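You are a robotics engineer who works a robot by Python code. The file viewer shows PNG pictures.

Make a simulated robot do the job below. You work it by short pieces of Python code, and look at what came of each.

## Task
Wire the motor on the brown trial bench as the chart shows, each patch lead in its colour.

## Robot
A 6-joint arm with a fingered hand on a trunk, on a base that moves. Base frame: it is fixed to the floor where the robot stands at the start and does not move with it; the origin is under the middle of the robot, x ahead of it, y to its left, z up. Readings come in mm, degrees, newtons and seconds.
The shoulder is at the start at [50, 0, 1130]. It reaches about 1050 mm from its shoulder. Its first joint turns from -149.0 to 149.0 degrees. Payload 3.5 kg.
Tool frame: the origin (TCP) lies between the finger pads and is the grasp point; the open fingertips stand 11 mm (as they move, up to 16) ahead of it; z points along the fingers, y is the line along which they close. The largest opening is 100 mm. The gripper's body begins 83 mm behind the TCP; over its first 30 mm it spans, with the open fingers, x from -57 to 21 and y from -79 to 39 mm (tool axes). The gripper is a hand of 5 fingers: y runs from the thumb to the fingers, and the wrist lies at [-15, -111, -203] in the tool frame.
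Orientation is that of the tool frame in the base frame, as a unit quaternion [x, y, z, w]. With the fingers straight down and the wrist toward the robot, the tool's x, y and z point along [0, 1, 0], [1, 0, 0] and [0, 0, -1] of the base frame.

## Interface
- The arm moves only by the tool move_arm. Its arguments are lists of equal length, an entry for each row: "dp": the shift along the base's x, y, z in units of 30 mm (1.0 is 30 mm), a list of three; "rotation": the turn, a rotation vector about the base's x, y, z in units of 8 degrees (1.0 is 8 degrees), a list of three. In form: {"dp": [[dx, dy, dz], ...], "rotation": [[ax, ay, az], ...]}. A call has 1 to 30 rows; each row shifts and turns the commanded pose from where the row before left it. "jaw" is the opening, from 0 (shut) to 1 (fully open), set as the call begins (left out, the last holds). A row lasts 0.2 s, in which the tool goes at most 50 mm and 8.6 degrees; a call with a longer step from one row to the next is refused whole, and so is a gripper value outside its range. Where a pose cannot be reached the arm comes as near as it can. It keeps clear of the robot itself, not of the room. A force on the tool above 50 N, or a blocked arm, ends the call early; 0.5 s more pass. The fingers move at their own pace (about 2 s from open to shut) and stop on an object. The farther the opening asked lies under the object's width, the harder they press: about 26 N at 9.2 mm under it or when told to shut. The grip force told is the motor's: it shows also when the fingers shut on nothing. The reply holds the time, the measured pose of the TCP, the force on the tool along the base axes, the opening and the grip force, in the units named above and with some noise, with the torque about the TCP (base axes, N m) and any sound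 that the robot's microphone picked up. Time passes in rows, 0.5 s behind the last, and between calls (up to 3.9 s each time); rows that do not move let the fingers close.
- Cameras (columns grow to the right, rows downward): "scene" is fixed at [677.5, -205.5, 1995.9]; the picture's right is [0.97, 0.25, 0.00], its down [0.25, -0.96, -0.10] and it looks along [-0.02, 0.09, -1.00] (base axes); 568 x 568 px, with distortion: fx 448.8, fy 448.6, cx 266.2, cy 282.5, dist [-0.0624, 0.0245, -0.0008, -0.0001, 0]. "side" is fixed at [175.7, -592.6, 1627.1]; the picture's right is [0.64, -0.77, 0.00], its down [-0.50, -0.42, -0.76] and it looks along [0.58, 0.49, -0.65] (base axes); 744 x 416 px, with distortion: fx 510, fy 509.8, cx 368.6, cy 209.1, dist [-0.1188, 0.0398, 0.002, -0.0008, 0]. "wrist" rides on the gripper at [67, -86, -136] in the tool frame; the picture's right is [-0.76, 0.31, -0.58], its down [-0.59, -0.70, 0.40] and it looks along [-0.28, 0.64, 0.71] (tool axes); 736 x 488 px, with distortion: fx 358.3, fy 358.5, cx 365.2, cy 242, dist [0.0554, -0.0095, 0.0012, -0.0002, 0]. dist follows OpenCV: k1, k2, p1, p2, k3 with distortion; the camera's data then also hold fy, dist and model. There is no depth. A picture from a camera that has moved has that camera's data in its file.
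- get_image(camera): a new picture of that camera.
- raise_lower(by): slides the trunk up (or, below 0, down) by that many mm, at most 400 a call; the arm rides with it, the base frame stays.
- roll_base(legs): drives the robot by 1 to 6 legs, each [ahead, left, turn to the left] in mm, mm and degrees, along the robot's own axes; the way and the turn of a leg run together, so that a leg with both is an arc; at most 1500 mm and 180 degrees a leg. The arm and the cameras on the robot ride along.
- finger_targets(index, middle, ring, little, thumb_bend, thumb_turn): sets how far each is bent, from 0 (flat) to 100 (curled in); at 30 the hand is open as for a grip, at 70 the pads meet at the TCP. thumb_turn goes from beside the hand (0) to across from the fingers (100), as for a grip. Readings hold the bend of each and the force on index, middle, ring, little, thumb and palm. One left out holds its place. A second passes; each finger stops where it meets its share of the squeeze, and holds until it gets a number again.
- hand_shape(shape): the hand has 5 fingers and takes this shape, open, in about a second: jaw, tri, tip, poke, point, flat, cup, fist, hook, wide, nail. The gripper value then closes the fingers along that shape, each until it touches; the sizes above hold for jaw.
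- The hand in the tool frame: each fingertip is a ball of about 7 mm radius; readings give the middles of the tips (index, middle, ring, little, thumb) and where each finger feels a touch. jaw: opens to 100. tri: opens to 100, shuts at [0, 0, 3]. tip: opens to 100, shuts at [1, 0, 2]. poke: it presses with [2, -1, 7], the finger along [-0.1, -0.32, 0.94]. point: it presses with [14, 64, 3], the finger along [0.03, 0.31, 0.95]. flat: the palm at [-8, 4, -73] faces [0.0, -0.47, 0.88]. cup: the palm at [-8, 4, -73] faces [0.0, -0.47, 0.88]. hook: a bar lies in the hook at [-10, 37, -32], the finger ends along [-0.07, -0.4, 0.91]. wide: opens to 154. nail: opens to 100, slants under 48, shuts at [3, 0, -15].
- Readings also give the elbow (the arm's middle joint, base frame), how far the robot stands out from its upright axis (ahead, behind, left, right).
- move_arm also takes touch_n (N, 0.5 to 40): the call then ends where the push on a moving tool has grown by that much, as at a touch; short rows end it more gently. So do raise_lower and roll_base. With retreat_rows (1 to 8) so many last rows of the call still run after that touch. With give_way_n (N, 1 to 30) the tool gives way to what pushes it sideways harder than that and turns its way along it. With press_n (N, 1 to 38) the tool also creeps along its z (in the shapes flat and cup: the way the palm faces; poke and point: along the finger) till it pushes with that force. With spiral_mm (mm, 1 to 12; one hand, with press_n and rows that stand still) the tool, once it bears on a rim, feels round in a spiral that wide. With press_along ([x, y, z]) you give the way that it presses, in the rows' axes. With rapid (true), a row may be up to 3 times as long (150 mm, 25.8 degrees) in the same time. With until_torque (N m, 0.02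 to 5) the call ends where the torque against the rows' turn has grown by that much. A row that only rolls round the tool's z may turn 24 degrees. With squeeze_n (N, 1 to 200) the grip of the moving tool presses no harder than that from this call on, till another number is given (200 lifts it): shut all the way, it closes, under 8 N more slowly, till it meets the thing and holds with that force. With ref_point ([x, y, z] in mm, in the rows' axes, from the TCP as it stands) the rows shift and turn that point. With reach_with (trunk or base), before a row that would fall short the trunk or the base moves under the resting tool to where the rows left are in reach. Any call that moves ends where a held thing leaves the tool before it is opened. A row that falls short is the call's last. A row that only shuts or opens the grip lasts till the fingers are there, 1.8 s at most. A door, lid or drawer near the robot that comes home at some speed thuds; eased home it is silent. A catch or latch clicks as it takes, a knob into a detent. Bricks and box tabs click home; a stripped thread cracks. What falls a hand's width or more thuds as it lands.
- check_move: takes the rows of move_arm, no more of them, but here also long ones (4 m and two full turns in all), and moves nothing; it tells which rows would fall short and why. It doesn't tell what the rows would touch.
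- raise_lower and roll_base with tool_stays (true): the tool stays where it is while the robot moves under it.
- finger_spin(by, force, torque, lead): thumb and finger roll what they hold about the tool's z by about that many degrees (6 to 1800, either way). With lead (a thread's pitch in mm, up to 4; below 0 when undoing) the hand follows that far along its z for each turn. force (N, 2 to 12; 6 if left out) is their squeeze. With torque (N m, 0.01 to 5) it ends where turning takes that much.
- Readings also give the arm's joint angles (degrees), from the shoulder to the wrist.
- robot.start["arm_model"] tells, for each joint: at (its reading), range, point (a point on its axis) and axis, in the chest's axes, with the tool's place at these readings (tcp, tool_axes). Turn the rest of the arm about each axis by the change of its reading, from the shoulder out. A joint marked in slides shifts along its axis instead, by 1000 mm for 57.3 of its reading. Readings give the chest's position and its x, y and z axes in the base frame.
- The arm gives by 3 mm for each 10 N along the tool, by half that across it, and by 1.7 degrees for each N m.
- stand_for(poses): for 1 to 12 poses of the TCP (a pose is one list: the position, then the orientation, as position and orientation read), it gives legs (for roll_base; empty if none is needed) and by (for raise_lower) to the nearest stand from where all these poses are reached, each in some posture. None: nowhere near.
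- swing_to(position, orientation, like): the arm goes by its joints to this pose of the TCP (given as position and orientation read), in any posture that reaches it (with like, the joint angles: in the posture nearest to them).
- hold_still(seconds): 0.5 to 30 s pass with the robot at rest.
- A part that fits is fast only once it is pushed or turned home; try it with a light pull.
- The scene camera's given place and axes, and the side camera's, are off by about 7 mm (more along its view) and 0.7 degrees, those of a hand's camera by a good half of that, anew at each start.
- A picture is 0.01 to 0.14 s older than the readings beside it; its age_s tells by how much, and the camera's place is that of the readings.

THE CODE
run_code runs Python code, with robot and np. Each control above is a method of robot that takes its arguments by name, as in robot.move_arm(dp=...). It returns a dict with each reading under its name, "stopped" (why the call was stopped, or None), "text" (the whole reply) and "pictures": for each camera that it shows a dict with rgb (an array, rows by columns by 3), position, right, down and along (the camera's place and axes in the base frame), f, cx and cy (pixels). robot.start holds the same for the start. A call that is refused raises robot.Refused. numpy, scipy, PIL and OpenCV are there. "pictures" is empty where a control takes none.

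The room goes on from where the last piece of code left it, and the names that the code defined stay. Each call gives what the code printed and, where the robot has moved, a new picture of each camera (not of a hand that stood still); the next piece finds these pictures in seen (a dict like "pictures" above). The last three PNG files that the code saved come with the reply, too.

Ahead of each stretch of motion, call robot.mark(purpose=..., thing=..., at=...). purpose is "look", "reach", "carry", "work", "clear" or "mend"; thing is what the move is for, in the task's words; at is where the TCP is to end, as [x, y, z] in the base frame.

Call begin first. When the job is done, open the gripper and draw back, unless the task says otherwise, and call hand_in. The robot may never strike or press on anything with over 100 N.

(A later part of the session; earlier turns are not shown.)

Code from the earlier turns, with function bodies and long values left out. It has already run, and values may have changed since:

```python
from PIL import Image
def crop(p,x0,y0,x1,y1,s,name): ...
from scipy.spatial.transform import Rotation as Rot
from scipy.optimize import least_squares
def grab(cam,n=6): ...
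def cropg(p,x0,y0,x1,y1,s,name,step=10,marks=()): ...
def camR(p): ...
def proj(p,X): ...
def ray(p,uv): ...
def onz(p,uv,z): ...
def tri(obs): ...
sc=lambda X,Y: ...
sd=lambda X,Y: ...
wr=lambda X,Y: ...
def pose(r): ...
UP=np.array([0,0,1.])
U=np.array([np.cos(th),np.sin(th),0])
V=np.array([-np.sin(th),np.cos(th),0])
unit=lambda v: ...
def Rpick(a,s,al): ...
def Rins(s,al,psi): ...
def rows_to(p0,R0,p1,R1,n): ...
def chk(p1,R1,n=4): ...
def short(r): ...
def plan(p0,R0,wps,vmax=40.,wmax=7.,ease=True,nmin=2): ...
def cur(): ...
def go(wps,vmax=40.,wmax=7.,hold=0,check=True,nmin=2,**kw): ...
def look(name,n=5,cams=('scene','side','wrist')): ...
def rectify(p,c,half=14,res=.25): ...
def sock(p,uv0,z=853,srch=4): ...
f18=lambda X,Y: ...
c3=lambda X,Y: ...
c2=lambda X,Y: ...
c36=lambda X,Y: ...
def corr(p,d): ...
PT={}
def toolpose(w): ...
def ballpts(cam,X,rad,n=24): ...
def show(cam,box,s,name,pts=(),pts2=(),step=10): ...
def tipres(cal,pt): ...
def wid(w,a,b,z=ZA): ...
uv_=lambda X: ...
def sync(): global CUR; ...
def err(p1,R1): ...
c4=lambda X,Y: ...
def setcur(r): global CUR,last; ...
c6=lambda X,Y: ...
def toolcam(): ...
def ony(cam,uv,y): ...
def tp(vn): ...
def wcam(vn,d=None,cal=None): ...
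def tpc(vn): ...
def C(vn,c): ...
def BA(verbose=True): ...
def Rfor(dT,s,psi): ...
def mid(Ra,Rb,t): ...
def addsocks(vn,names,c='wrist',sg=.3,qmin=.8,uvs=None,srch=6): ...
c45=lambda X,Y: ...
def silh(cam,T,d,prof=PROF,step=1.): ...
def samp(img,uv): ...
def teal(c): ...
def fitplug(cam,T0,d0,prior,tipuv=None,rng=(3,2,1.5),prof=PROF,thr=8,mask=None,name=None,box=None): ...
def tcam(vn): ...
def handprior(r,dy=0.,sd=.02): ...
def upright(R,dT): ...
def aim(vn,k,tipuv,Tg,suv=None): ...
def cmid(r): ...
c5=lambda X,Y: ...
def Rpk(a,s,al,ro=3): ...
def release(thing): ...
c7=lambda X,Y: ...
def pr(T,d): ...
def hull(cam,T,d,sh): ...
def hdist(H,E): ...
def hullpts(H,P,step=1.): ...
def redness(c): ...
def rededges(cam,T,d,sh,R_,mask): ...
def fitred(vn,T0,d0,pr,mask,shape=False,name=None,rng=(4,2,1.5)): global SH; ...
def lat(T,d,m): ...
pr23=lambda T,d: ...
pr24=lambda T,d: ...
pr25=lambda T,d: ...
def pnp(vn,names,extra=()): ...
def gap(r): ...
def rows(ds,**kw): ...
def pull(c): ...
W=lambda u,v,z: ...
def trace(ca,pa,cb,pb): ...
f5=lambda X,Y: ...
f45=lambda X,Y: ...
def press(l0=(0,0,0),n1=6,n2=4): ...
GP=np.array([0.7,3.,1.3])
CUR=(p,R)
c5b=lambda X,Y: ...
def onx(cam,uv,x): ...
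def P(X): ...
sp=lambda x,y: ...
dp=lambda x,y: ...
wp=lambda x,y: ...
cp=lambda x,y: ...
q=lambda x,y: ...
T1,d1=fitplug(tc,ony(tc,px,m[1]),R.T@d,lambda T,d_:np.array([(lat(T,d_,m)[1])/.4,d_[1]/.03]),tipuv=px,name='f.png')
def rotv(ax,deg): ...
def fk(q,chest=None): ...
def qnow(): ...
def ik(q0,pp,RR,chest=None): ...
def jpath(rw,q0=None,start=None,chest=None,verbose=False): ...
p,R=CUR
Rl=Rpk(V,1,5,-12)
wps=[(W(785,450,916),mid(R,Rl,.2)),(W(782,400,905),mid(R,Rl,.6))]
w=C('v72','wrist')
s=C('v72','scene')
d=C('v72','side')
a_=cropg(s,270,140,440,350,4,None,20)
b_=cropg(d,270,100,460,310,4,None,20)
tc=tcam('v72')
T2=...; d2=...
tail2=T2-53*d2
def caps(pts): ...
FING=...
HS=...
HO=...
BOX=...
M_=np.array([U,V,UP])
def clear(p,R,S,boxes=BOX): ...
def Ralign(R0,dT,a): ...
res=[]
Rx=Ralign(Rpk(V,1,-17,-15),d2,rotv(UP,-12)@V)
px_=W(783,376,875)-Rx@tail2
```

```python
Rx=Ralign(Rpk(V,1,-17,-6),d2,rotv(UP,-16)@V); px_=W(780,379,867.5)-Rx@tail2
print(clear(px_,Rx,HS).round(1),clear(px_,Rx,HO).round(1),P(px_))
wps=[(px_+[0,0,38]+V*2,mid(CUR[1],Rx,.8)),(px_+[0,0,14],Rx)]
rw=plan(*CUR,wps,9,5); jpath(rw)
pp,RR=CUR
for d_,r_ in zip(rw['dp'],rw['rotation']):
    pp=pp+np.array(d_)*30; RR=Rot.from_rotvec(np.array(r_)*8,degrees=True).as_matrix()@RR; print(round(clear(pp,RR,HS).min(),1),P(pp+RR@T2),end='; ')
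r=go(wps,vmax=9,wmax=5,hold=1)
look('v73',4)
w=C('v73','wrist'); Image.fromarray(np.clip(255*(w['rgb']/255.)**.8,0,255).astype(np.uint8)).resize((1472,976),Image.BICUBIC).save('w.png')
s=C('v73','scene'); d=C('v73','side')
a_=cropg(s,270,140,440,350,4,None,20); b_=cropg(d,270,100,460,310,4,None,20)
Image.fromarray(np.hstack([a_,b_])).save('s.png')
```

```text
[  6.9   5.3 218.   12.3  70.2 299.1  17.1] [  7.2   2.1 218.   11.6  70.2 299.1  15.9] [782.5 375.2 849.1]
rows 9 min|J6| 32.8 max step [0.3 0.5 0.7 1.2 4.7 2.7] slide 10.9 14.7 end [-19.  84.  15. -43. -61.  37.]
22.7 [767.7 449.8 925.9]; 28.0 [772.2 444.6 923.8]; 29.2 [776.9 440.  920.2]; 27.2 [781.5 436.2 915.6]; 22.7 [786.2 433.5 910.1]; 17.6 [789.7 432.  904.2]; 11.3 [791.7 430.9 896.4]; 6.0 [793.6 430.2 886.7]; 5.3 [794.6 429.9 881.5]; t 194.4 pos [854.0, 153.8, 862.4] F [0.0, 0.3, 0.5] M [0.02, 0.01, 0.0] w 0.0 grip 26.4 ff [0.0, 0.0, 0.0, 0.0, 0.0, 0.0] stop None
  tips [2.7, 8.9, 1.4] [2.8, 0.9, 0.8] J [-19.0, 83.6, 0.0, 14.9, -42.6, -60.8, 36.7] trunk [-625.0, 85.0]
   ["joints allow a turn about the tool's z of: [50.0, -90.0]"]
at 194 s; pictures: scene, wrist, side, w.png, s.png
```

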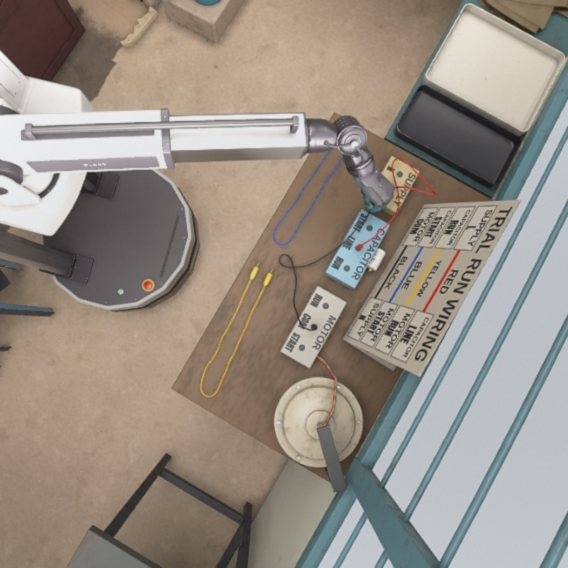

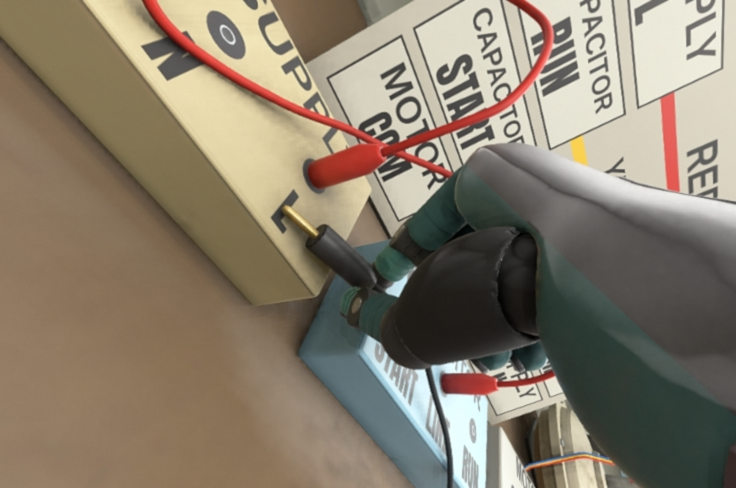

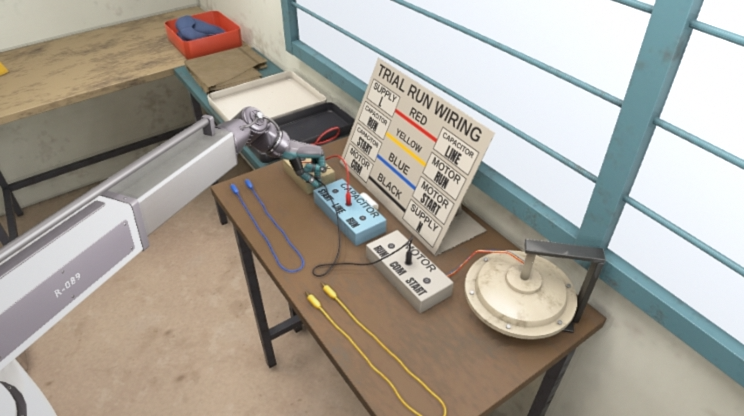

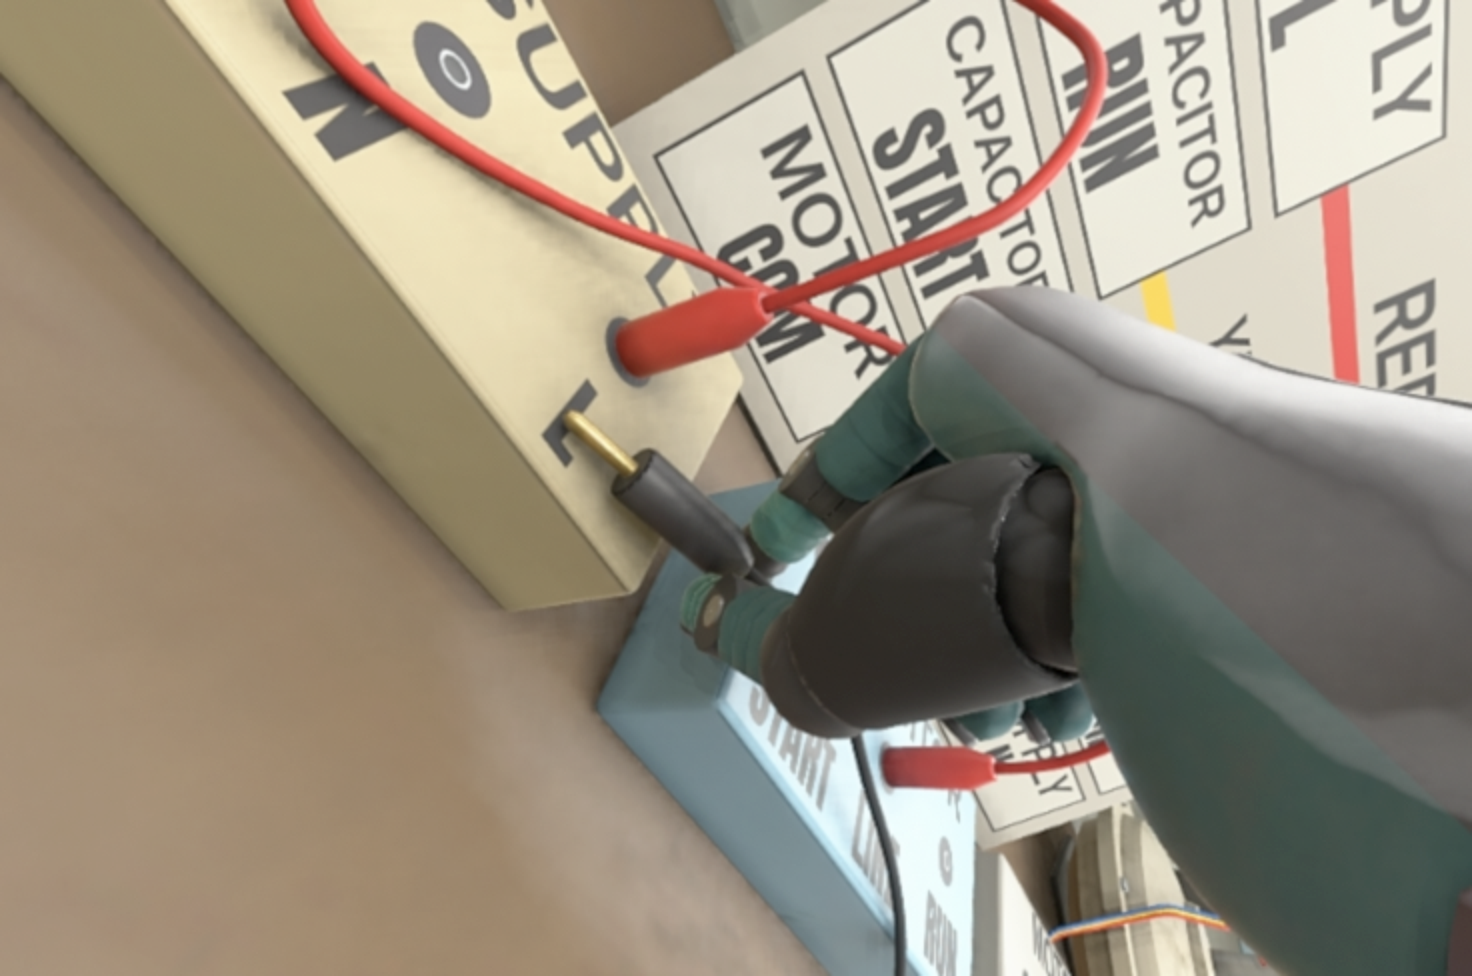

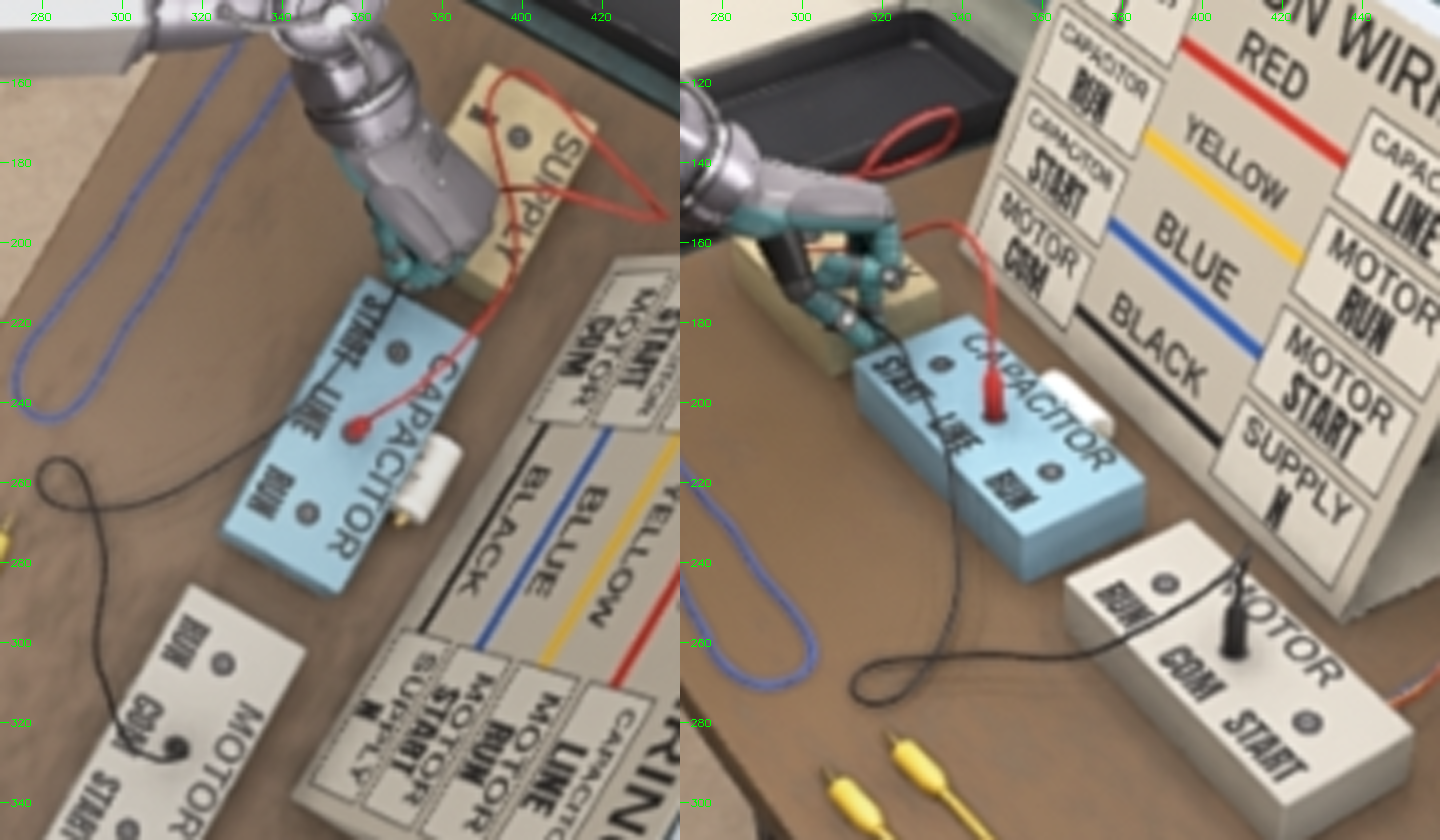

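```python
pnp('v73',['SN']); w=C('v73','wrist')
px=np.array([282.5,205.5])
T,d=fitplug(w,onz(w,px,863),unit(V-.15*UP),lambda T,d:np.array([((T-17.8*d)[2]-865.9)/.8]),tipuv=px,name='f.png')
print(P(T),P(T-17.8*d),P(T-53*d)); p,R=tpc('v73'); print('tail in tool',R.T@(T-53*d-p))
```

```text
SN [1.83 4.31] 0.72
pose fix [0. 0. 0. 0. 0. 0.]
fit tip [865.55 215.69 861.22] dir [ 0.35  0.9  -0.27] n 40 dr [ 0.07 -0.02]
[777.2 437.8 861.2] [775.5 420.7 865.9] [772.2 387.  875.3]
tail in tool [  6.52  -8.61 -17.  ]
at 194 s; pictures: f.png
```

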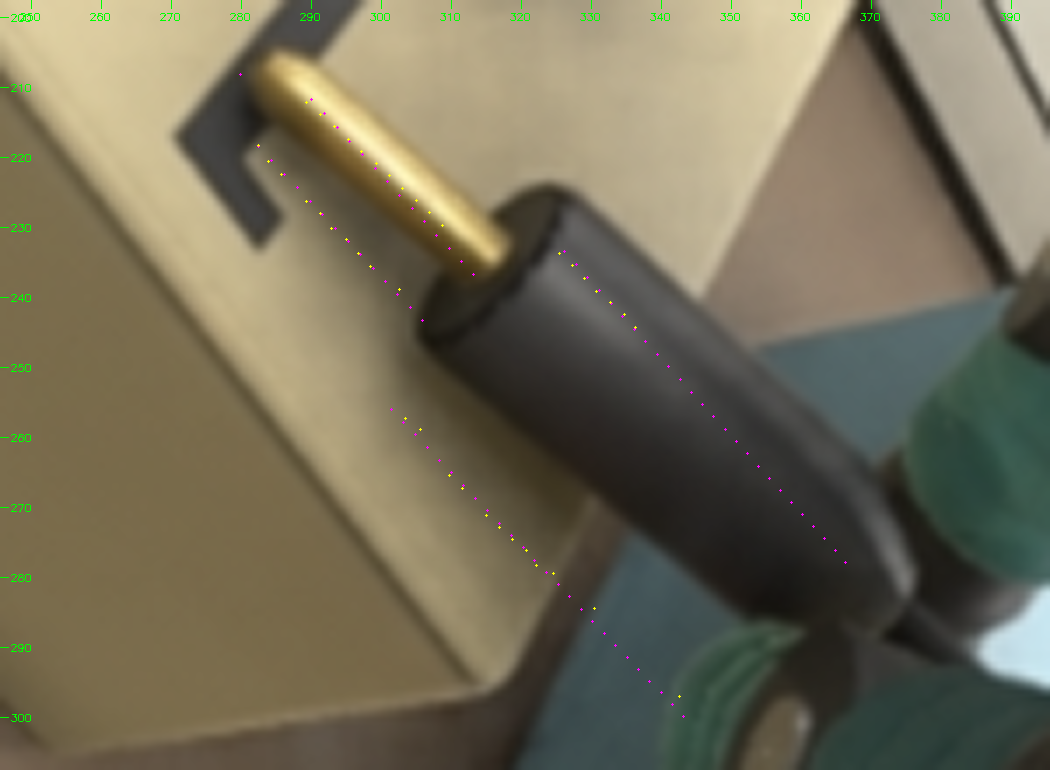

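```python
def fit3(cam,tip,front,tail,prior,x0):
    f=lambda x:np.r_[proj(cam,x[:3])-tip,proj(cam,x[:3]-17.8*unit(x[3:]))-front,(proj(cam,x[:3]-53*unit(x[3:]))-tail)*.6 if tail is not None else [],(np.linalg.norm(x[3:])-1)*50,prior(x[:3],unit(x[3:]))]
    s_=least_squares(f,x0); print('res',np.round(s_.fun,1)); return s_.x[:3],unit(s_.x[3:])
pr=lambda T,d:np.array([((T-17.8*d)[2]-865.9)/1.])
T,d=fit3(w,np.array([281.5,205.8]),np.array([316,235.]),np.array([373,285.]),pr,np.r_[W(785,432,863),V])
T,d=fitplug(w,T,d,pr,tipuv=np.array([281.5,205.8]),rng=(2,1.5),name='f.png')
print(P(T),P(T-17.8*d),P(T-53*d)); print('tail in tool',R.T@(T-53*d-p))
```

```text
res [ 0.2 -0.1 -0.2  0.1  0.1 -0.1  0.   0. ]
fit tip [865.58 216.39 862.69] dir [ 0.1   0.98 -0.16] n 65 dr [-0.18 -0.17]
[777.  438.5 862.7] [780.  421.2 865.6] [785.7 386.9 871.2]
tail in tool [  7.43   4.57 -11.92]
at 194 s; pictures: f.png
```

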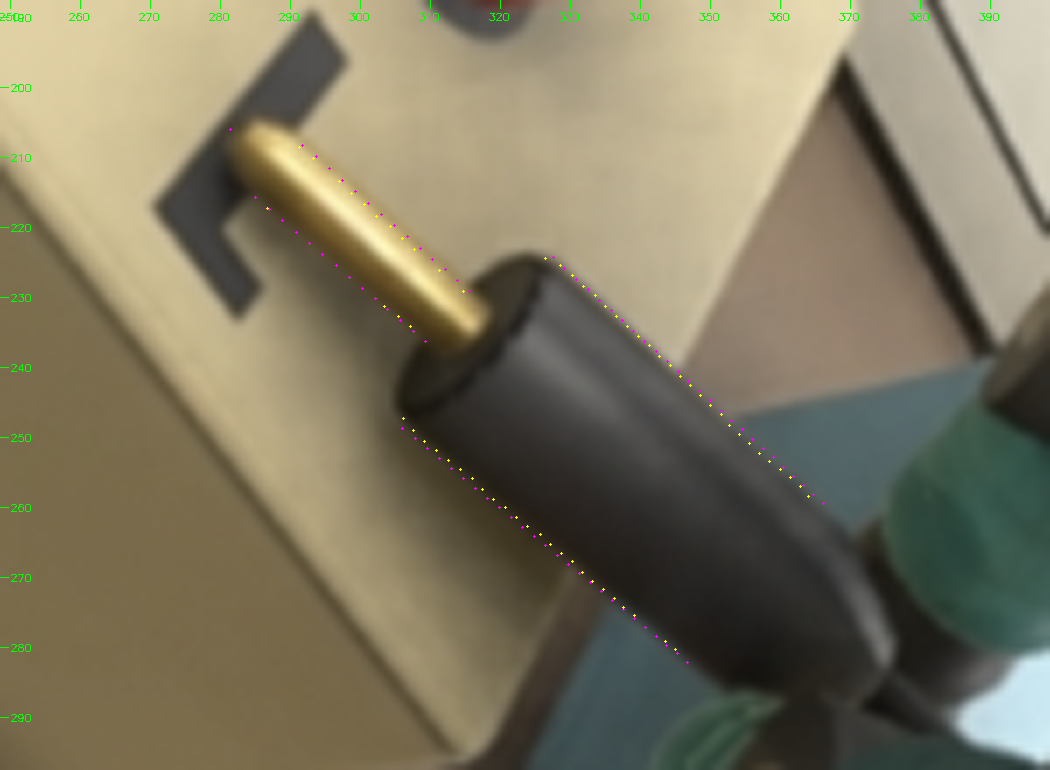

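```python
p,R=CUR
pe=p+[0,0,11]-V*22+U*3
print(clear(p+[0,0,10]-V*2,R,HS).round(1),clear(pe,R,HS).round(1),clear(pe,R,HO).round(1))
r=go([(p+[0,0,10]-V*2,R),(pe,R)],vmax=5,hold=1)
look('v74',4)
w=C('v74','wrist'); show(w,(200,140,440,360),5,'c.png',[proj(w,W(u,v,859.5)) for u in range(767,800,3) for v in (400,363.6)])
```

```text
[ 18.7   6.3 222.1  25.6  75.1 298.8  40.8] [ 37.7   1.8 203.5  43.   57.8 278.9  41.8] [ 39.5   1.  203.5  42.7  57.8 278.9  40.6]
t 196.3 pos [851.4, 131.4, 874.6] F [-0.2, 0.1, -0.4] M [0.0, 0.0, -0.06] w 0.0 grip 26.2 ff [0.0, 0.0, 0.1, 0.1, 0.0, 0.0] stop None
  tips [2.7, 8.9, 1.4] [2.8, 0.9, 0.8] J [-17.4, 84.5, 0.0, 14.3, -41.8, -60.3, 34.7] trunk [-625.0, 85.0]
   ["joints allow a turn about the tool's z of: [50.0, -90.0]"]
at 196 s; pictures: scene, wrist, side, c.png
```

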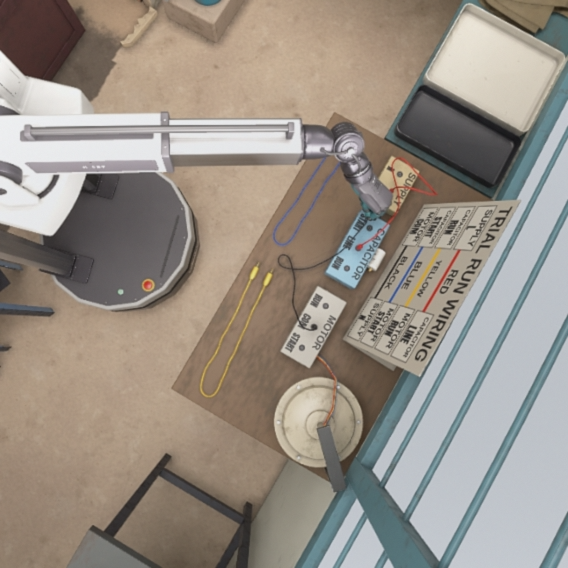

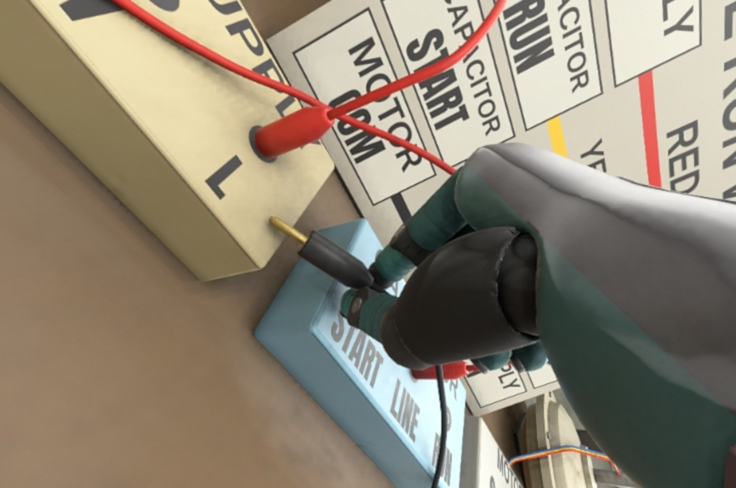

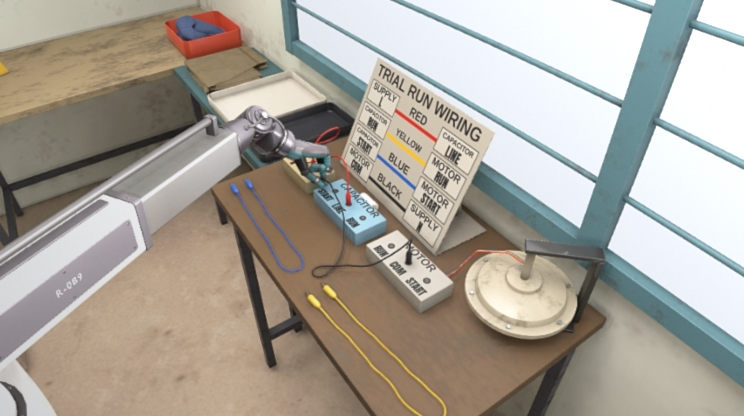

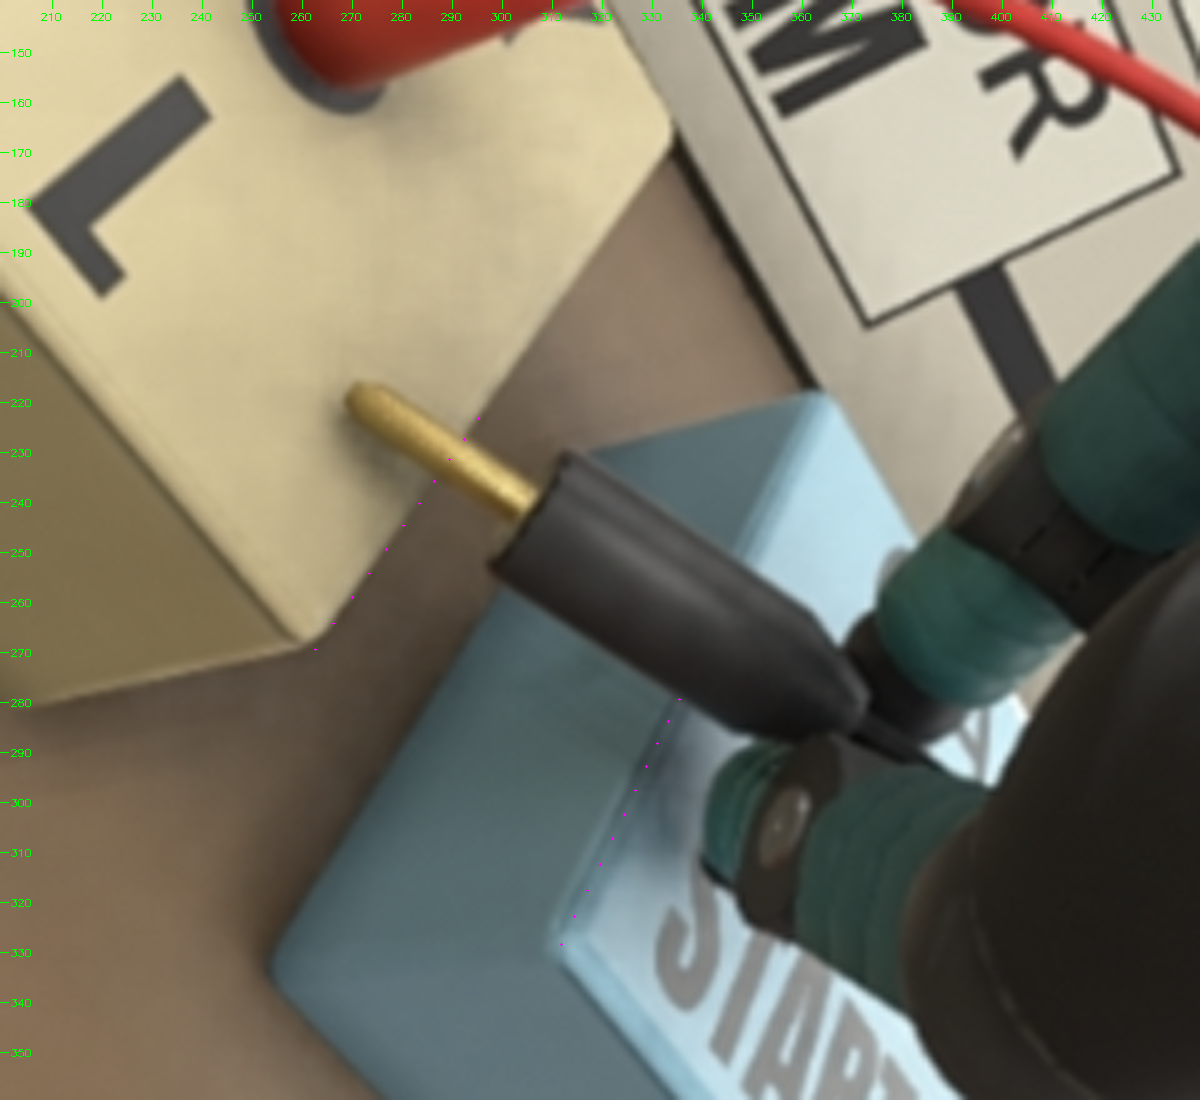

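```python
import time
tc=tcam('v69'); d=C('v69','side'); p9,R9=tpc('v69')
m9=np.array([2.4,5.2,-.9])
for sg in (.03,.3):
    Ta,da=fit3(tc,np.array([301.8,262.3]),np.array([334.,277.]),None,lambda T,d_:np.r_[lat(T,d_,m9)[1]/.5,d_[1]/sg,((T-m9)@d_-32.7)/1.,np.linalg.norm(lat(T,d_,m9))/1.5],np.r_[T1,d1])
    Ta,da=fitplug(tc,Ta,da,lambda T,d_:np.r_[lat(T,d_,m9)[1]/.5,d_[1]/sg,((T-m9)@d_-32.7)/1.],tipuv=np.array([301.8,262.3]),rng=(2,1.5),name='f.png')
    print('alpha',np.degrees(np.arctan2(da[2],da[0])),'tilt',np.degrees(np.arcsin(da[1])),'side px',proj(d,p9+R9@Ta),proj(d,p9+R9@(Ta-17*da)))
print('orig',proj(d,p9+R9@T1),proj(d,PT['SN']))
cropg(d,288,132,314,164,30,'d.png',2)
t0=time.time(); x=robot.get_image(camera='wrist'); print(time.time()-t0,x.keys(),x['text'][:300])
```

```text
res [-0.8 -0.6  1.   1.2 -0.   0.5  0.4  0.8  0.6]
fit tip [34.25  5.56  7.82] dir [0.94 0.01 0.34] n 49 dr [-0.15 -0.2 ]
alpha 19.93854585458755 tilt 0.4981302452082362 side px [297.81 151.  ] [298.52 145.46]
res [-0.1 -0.3  0.4  0.9 -0.   0.2  0.3  1.2  0.7]
fit tip [32.84  9.52 14.1 ] dir [0.84 0.13 0.53] n 66 dr [-0.08 -0.15]
alpha 31.943694670673203 tilt 7.362810247697362 side px [299.92 150.47] [299.43 145.51]
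orig [301.29 150.72] [302.31 158.71]
1.362333059310913 dict_keys(['stopped', 'text', 'taken', 'pictures']) taken
at 196 s; pictures: f.png, d.png
```

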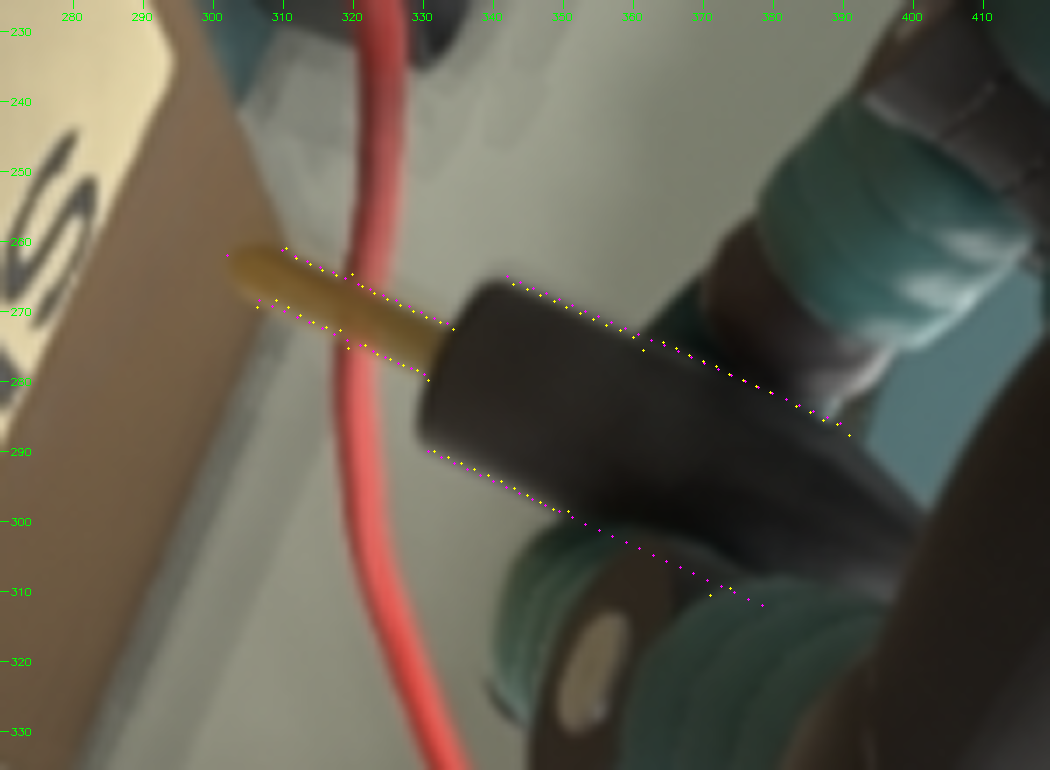

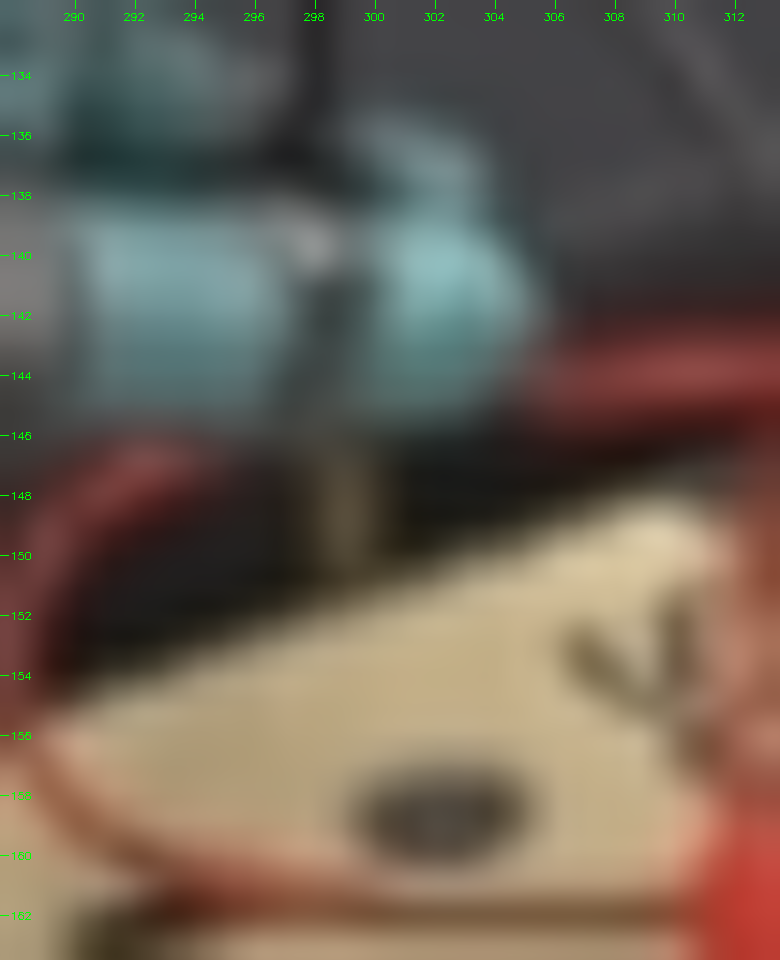

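```python
p0,R0=CUR
Rg=Rpk(V,1,32,-10); G=W(786,381.5,861.5); Tg=G-Rg@GP
rw=plan(p0,R0,[(p0+V*4+[0,0,14],mid(R0,Rg,.2)),(Tg+[0,0,24],Rg)],10,6)
rw['dp']=[[0,0,0]]*8+rw['dp']; rw['rotation']=[[0,0,0]]*8+rw['rotation']
print(robot.check_move(**rw)['text'][:60])
r=robot.move_arm(dp=rw['dp'][:1]+rw['dp'][8:],rotation=rw['rotation'][:1]+rw['rotation'][8:],jaw=0.25); setcur(r); short(r)
look('v75',8)
w=C('v75','wrist'); show(w,(220,200,460,400),5,'c.png',[proj(w,G)],[proj(w,PT['SN'])])
```

```text
every row is in reach
fingertips at the last pose, as now be
t 199.9 pos [856.1, 158.8, 886.4] F [-0.3, 0.4, 0.4] M [-0.02, -0.05, 0.0] w 26.9 grip 0.0 ff [0.0, 0.1, 0.1, 0.0, 0.0, 0.1] stop None
  tips [0.4, 20.1, 3.6] [-0.1, -20.7, 2.7] J [-6.9, 81.1, 0.0, 9.9, 16.0, -26.6, 20.0] trunk [-625.0, 85.0]
   ["joints allow a turn about the tool's z of: [120.0, 0.0]"]
at 200 s; pictures: scene, wrist, side, c.png
```

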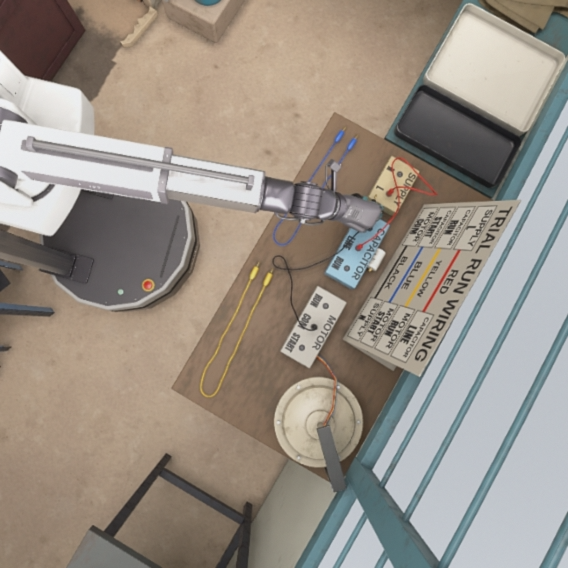

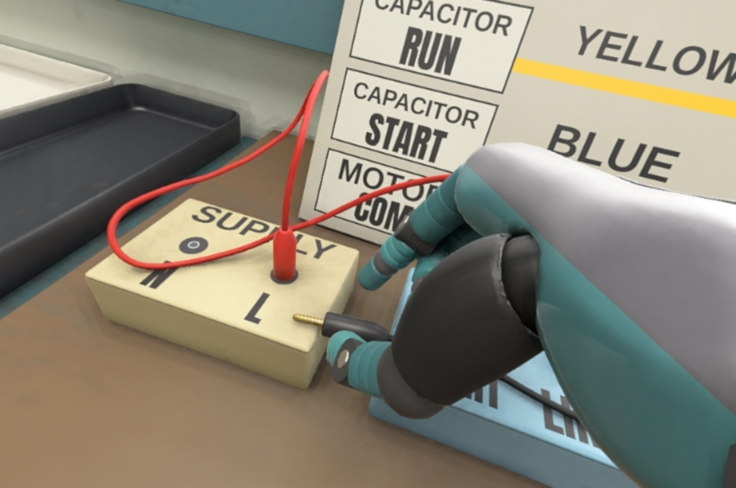

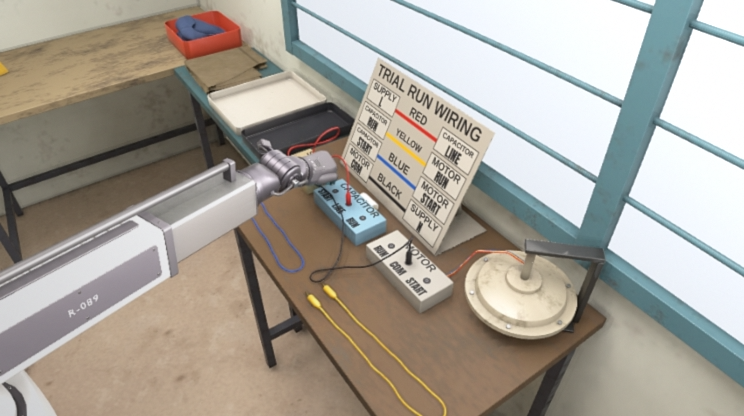

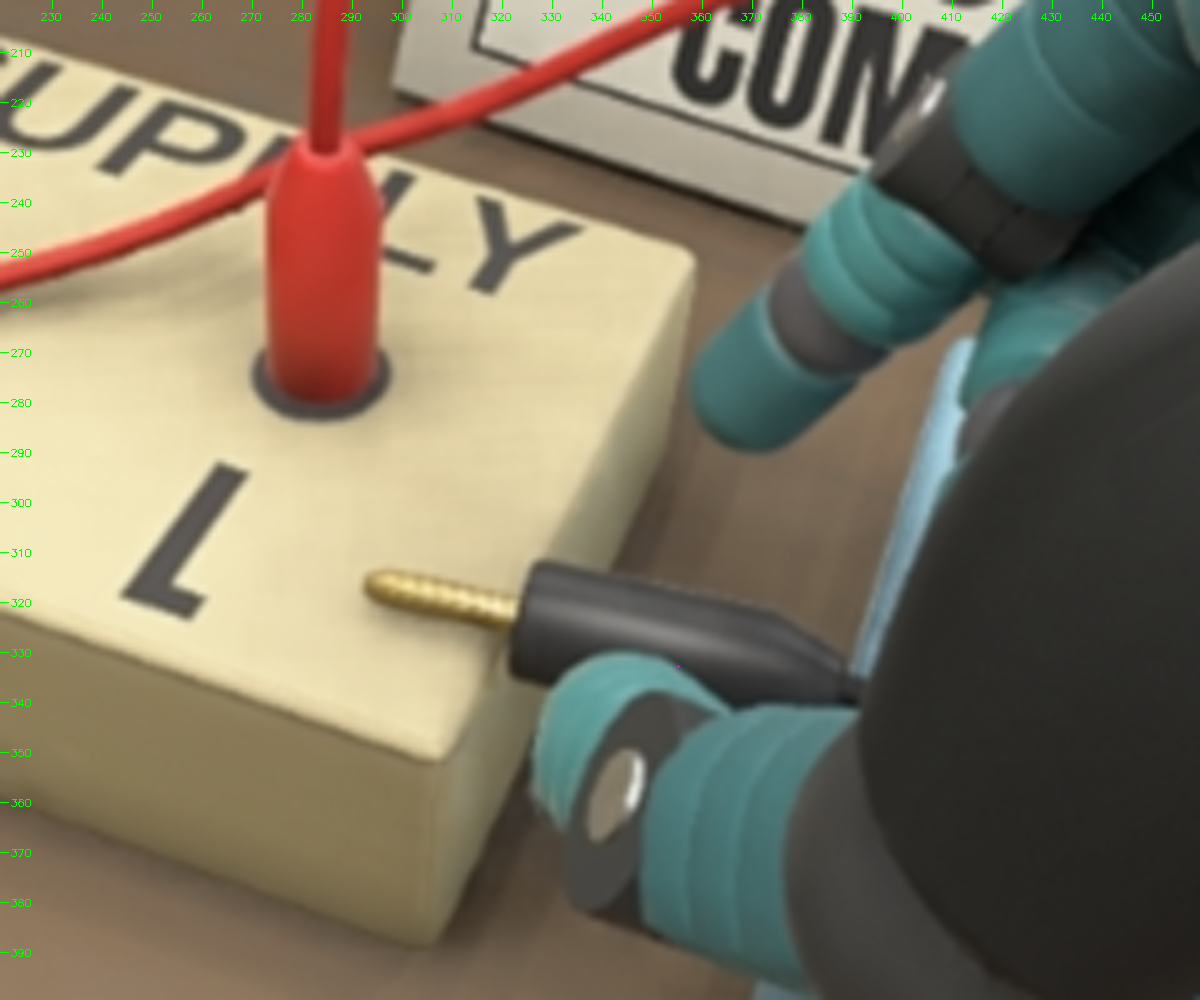

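```python
pnp('v75',['SN']); w=C('v75','wrist')
q=lambda x,y:np.array([220+x/5-.5,200+y/5-.5])
pr=lambda T,d:np.array([((T-15*d)[2]-861.6)/.4,(d[2]-.0)/.03])
T,d=fit3(w,q(362,583),q(527,617),q(848,688),pr,np.r_[W(782,416,861.5),V])
T,d=fitplug(w,T,d,pr,tipuv=q(362,583),rng=(2,1.5),name='f.png')
print(P(T),P(T-17.8*d),P(T-53*d),np.round(uv_(d),3))
p,R=tpc('v75'); dp_=p-CUR[0]; print(dp_)
a=unit([d[0],d[1],0]); Rg=Rpk(a,1,32,-10)
G=T-35*d; Tg=G-Rg@np.array([0.5,4,3.7])-dp_*.5
print(clear(Tg,Rg,HO).round(1))
r=go([(Tg,Rg)],vmax=5,wmax=2,touch_n=3.)
look('v76',4)
w=C('v76','wrist'); show(w,(260,230,440,370),6,'c.png',[proj(w,T),proj(w,G)])
tc=tcam('v76'); p,R=CUR
T3,d3=fitplug(tc,R.T@(T-p),R.T@d,lambda T_,d_:np.array([((p+R@(T_-15*d_))[2]-861.6)/.4,((R@d_)[2]-d[2])/.02]),rng=(3,2,1.5),name='f.png')
print('in tool',R.T@(G-p),T3-35*d3)
```

```text
SN [ 0.54 -0.71] 0.92
pose fix [-0.3   0.15 -0.16 -0.02  0.02  0.04]
res [-0.2 -0.2 -0.2  0.   0.7  0.   0.  -0.1  0.1]
fit tip [864.32 193.06 861.66] dir [0.12 0.99 0.01] n 57 dr [-0.2  -0.19]
[782.  415.7 861.7] [784.6 398.  861.6] [789.8 363.2 861.4] [-0.15  0.99]
[-0.3   0.15 -0.16]
[  9.7   4.7 166.1  37.3  18.2 244.8  28.6]
t 201.4 pos [855.7, 156.9, 865.0] F [0.0, 0.0, -0.5] M [0.0, -0.01, 0.01] w 26.9 grip 0.1 ff [0.0, 0.1, 0.0, 0.0, 0.0, 0.0] stop None
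  tips [0.4, 20.1, 3.6] [-0.1, -20.7, 2.7] J [-4.7, 79.2, 0.0, 10.7, 33.9, -29.3, -2.1] trunk [-625.0, 85.0]
   ["joints allow a turn about the tool's z of: [120.0, -100.0]"]
fit tip [29.82  6.09 22.98] dir [0.85 0.01 0.53] n 68 dr [ 0.17 -0.16]
in tool [0.06 4.55 4.27] [0.08 5.87 4.53]
at 201 s; pictures: scene, wrist, side, c.png, f.png
```

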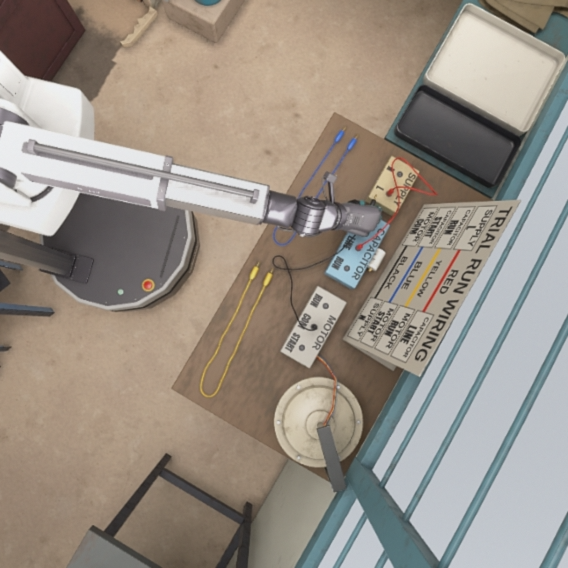

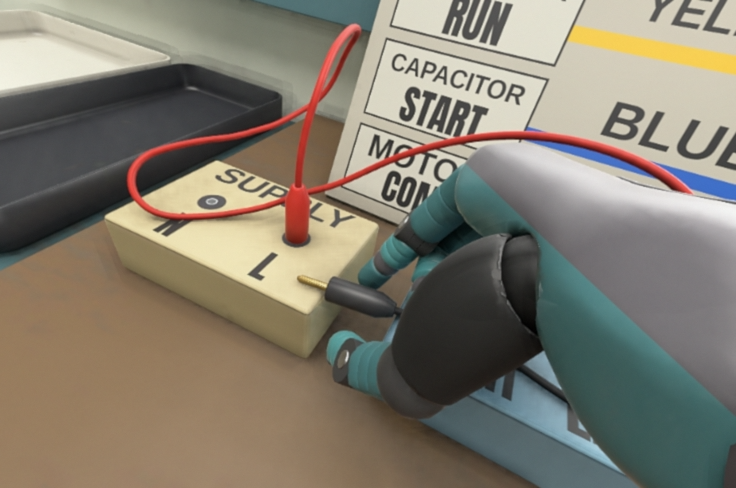

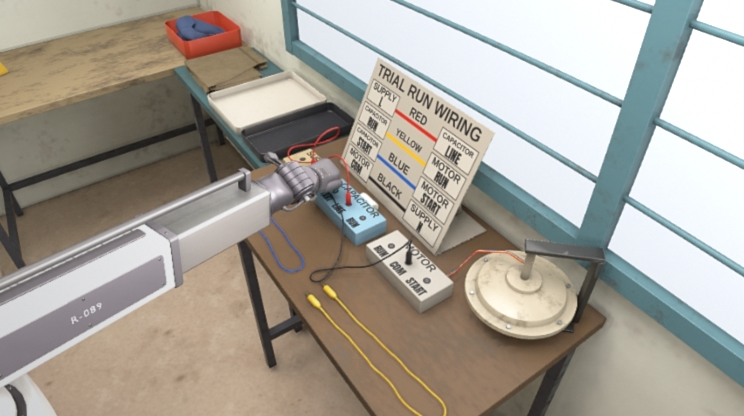

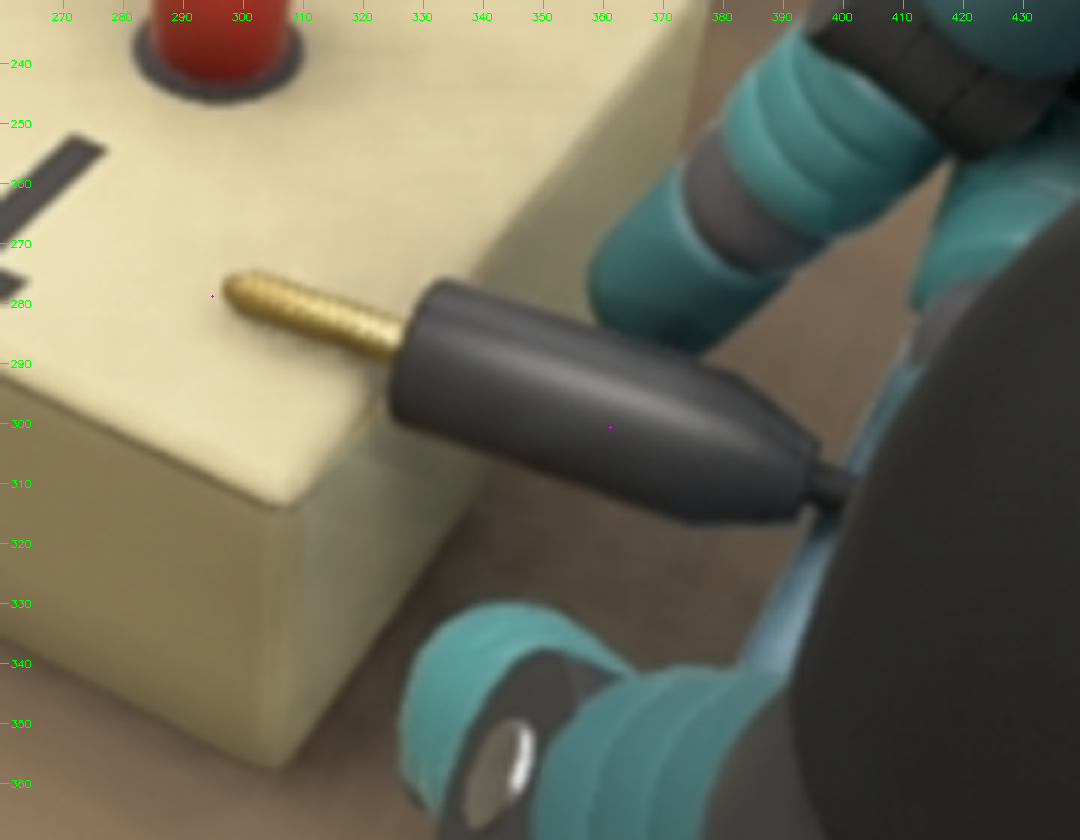

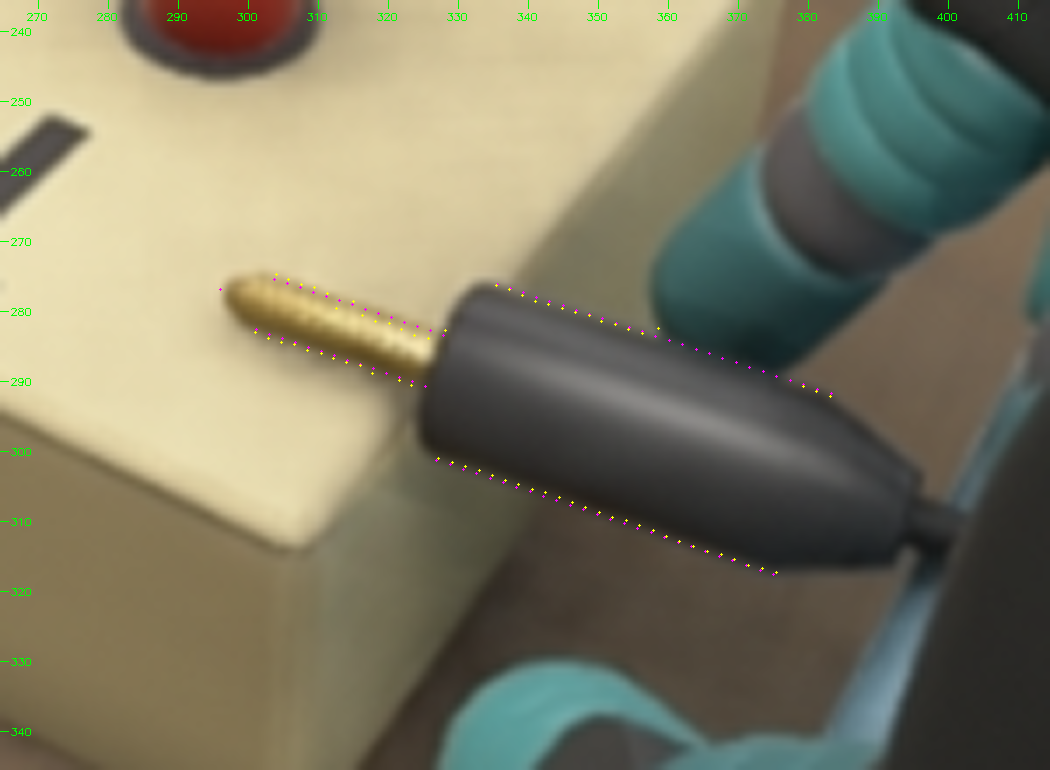

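```python
r=rows([U*.5-UP*.35]*2+[[0,0,0]]*7,jaw=0.,squeeze_n=22); print(gap(r),r['bend'])
look('v77',3,cams=('wrist',))
p,R=CUR; tc=tcam('v77'); m=cmid(r)
show(tc,(260,230,440,370),6,'c.png',[proj(tc,T3)])
T1,d1=fitplug(tc,T3,d3,lambda T,d_:np.array([(lat(T,d_,m)[1])/.4,d_[1]/.03]),rng=(4,3,2,1.5),name='f.png')
print(m,lat(T1,d1,m),(T1-m)@d1,'world tip',P(p+R@T1),R@d1)
```

```text
t 204.4 pos [856.3, 156.2, 863.2] F [0.2, 0.1, -0.2] M [0.0, 0.01, 0.02] w 14.9 grip 22.5 ff [18.1, 0.0, 0.0, 0.0, 17.9, 0.1] stop None
  tips [0.6, 12.7, 3.4] [0.5, -7.6, 0.8] J [-4.7, 79.2, 0.0, 10.8, 33.8, -29.3, -2.0] trunk [-625.0, 85.0]
   ['mean force: [-0.06, -0.03, 0.15]', 'touch: [[2.5, 9.4, 1.0], -, -, -, [1.9, -3.5, 0.0]]', "joints allow a turn about the tool's z of: [120.0, -100.0]"]
20.299999999999997 [67.0, 100.0, 100.0, 100.0, 68.0, 100.0]
fit tip [29.53  3.17 24.32] dir [0.77 0.01 0.64] n 37 dr [-0.02 -0.08]
[2.2  2.95 0.5 ] [-0.41  0.04  0.49] 36.2498444435861 world tip [782.3 416.4 859. ] [ 0.15  0.98 -0.14]
at 204 s; pictures: scene, wrist, side, c.png, f.png
```

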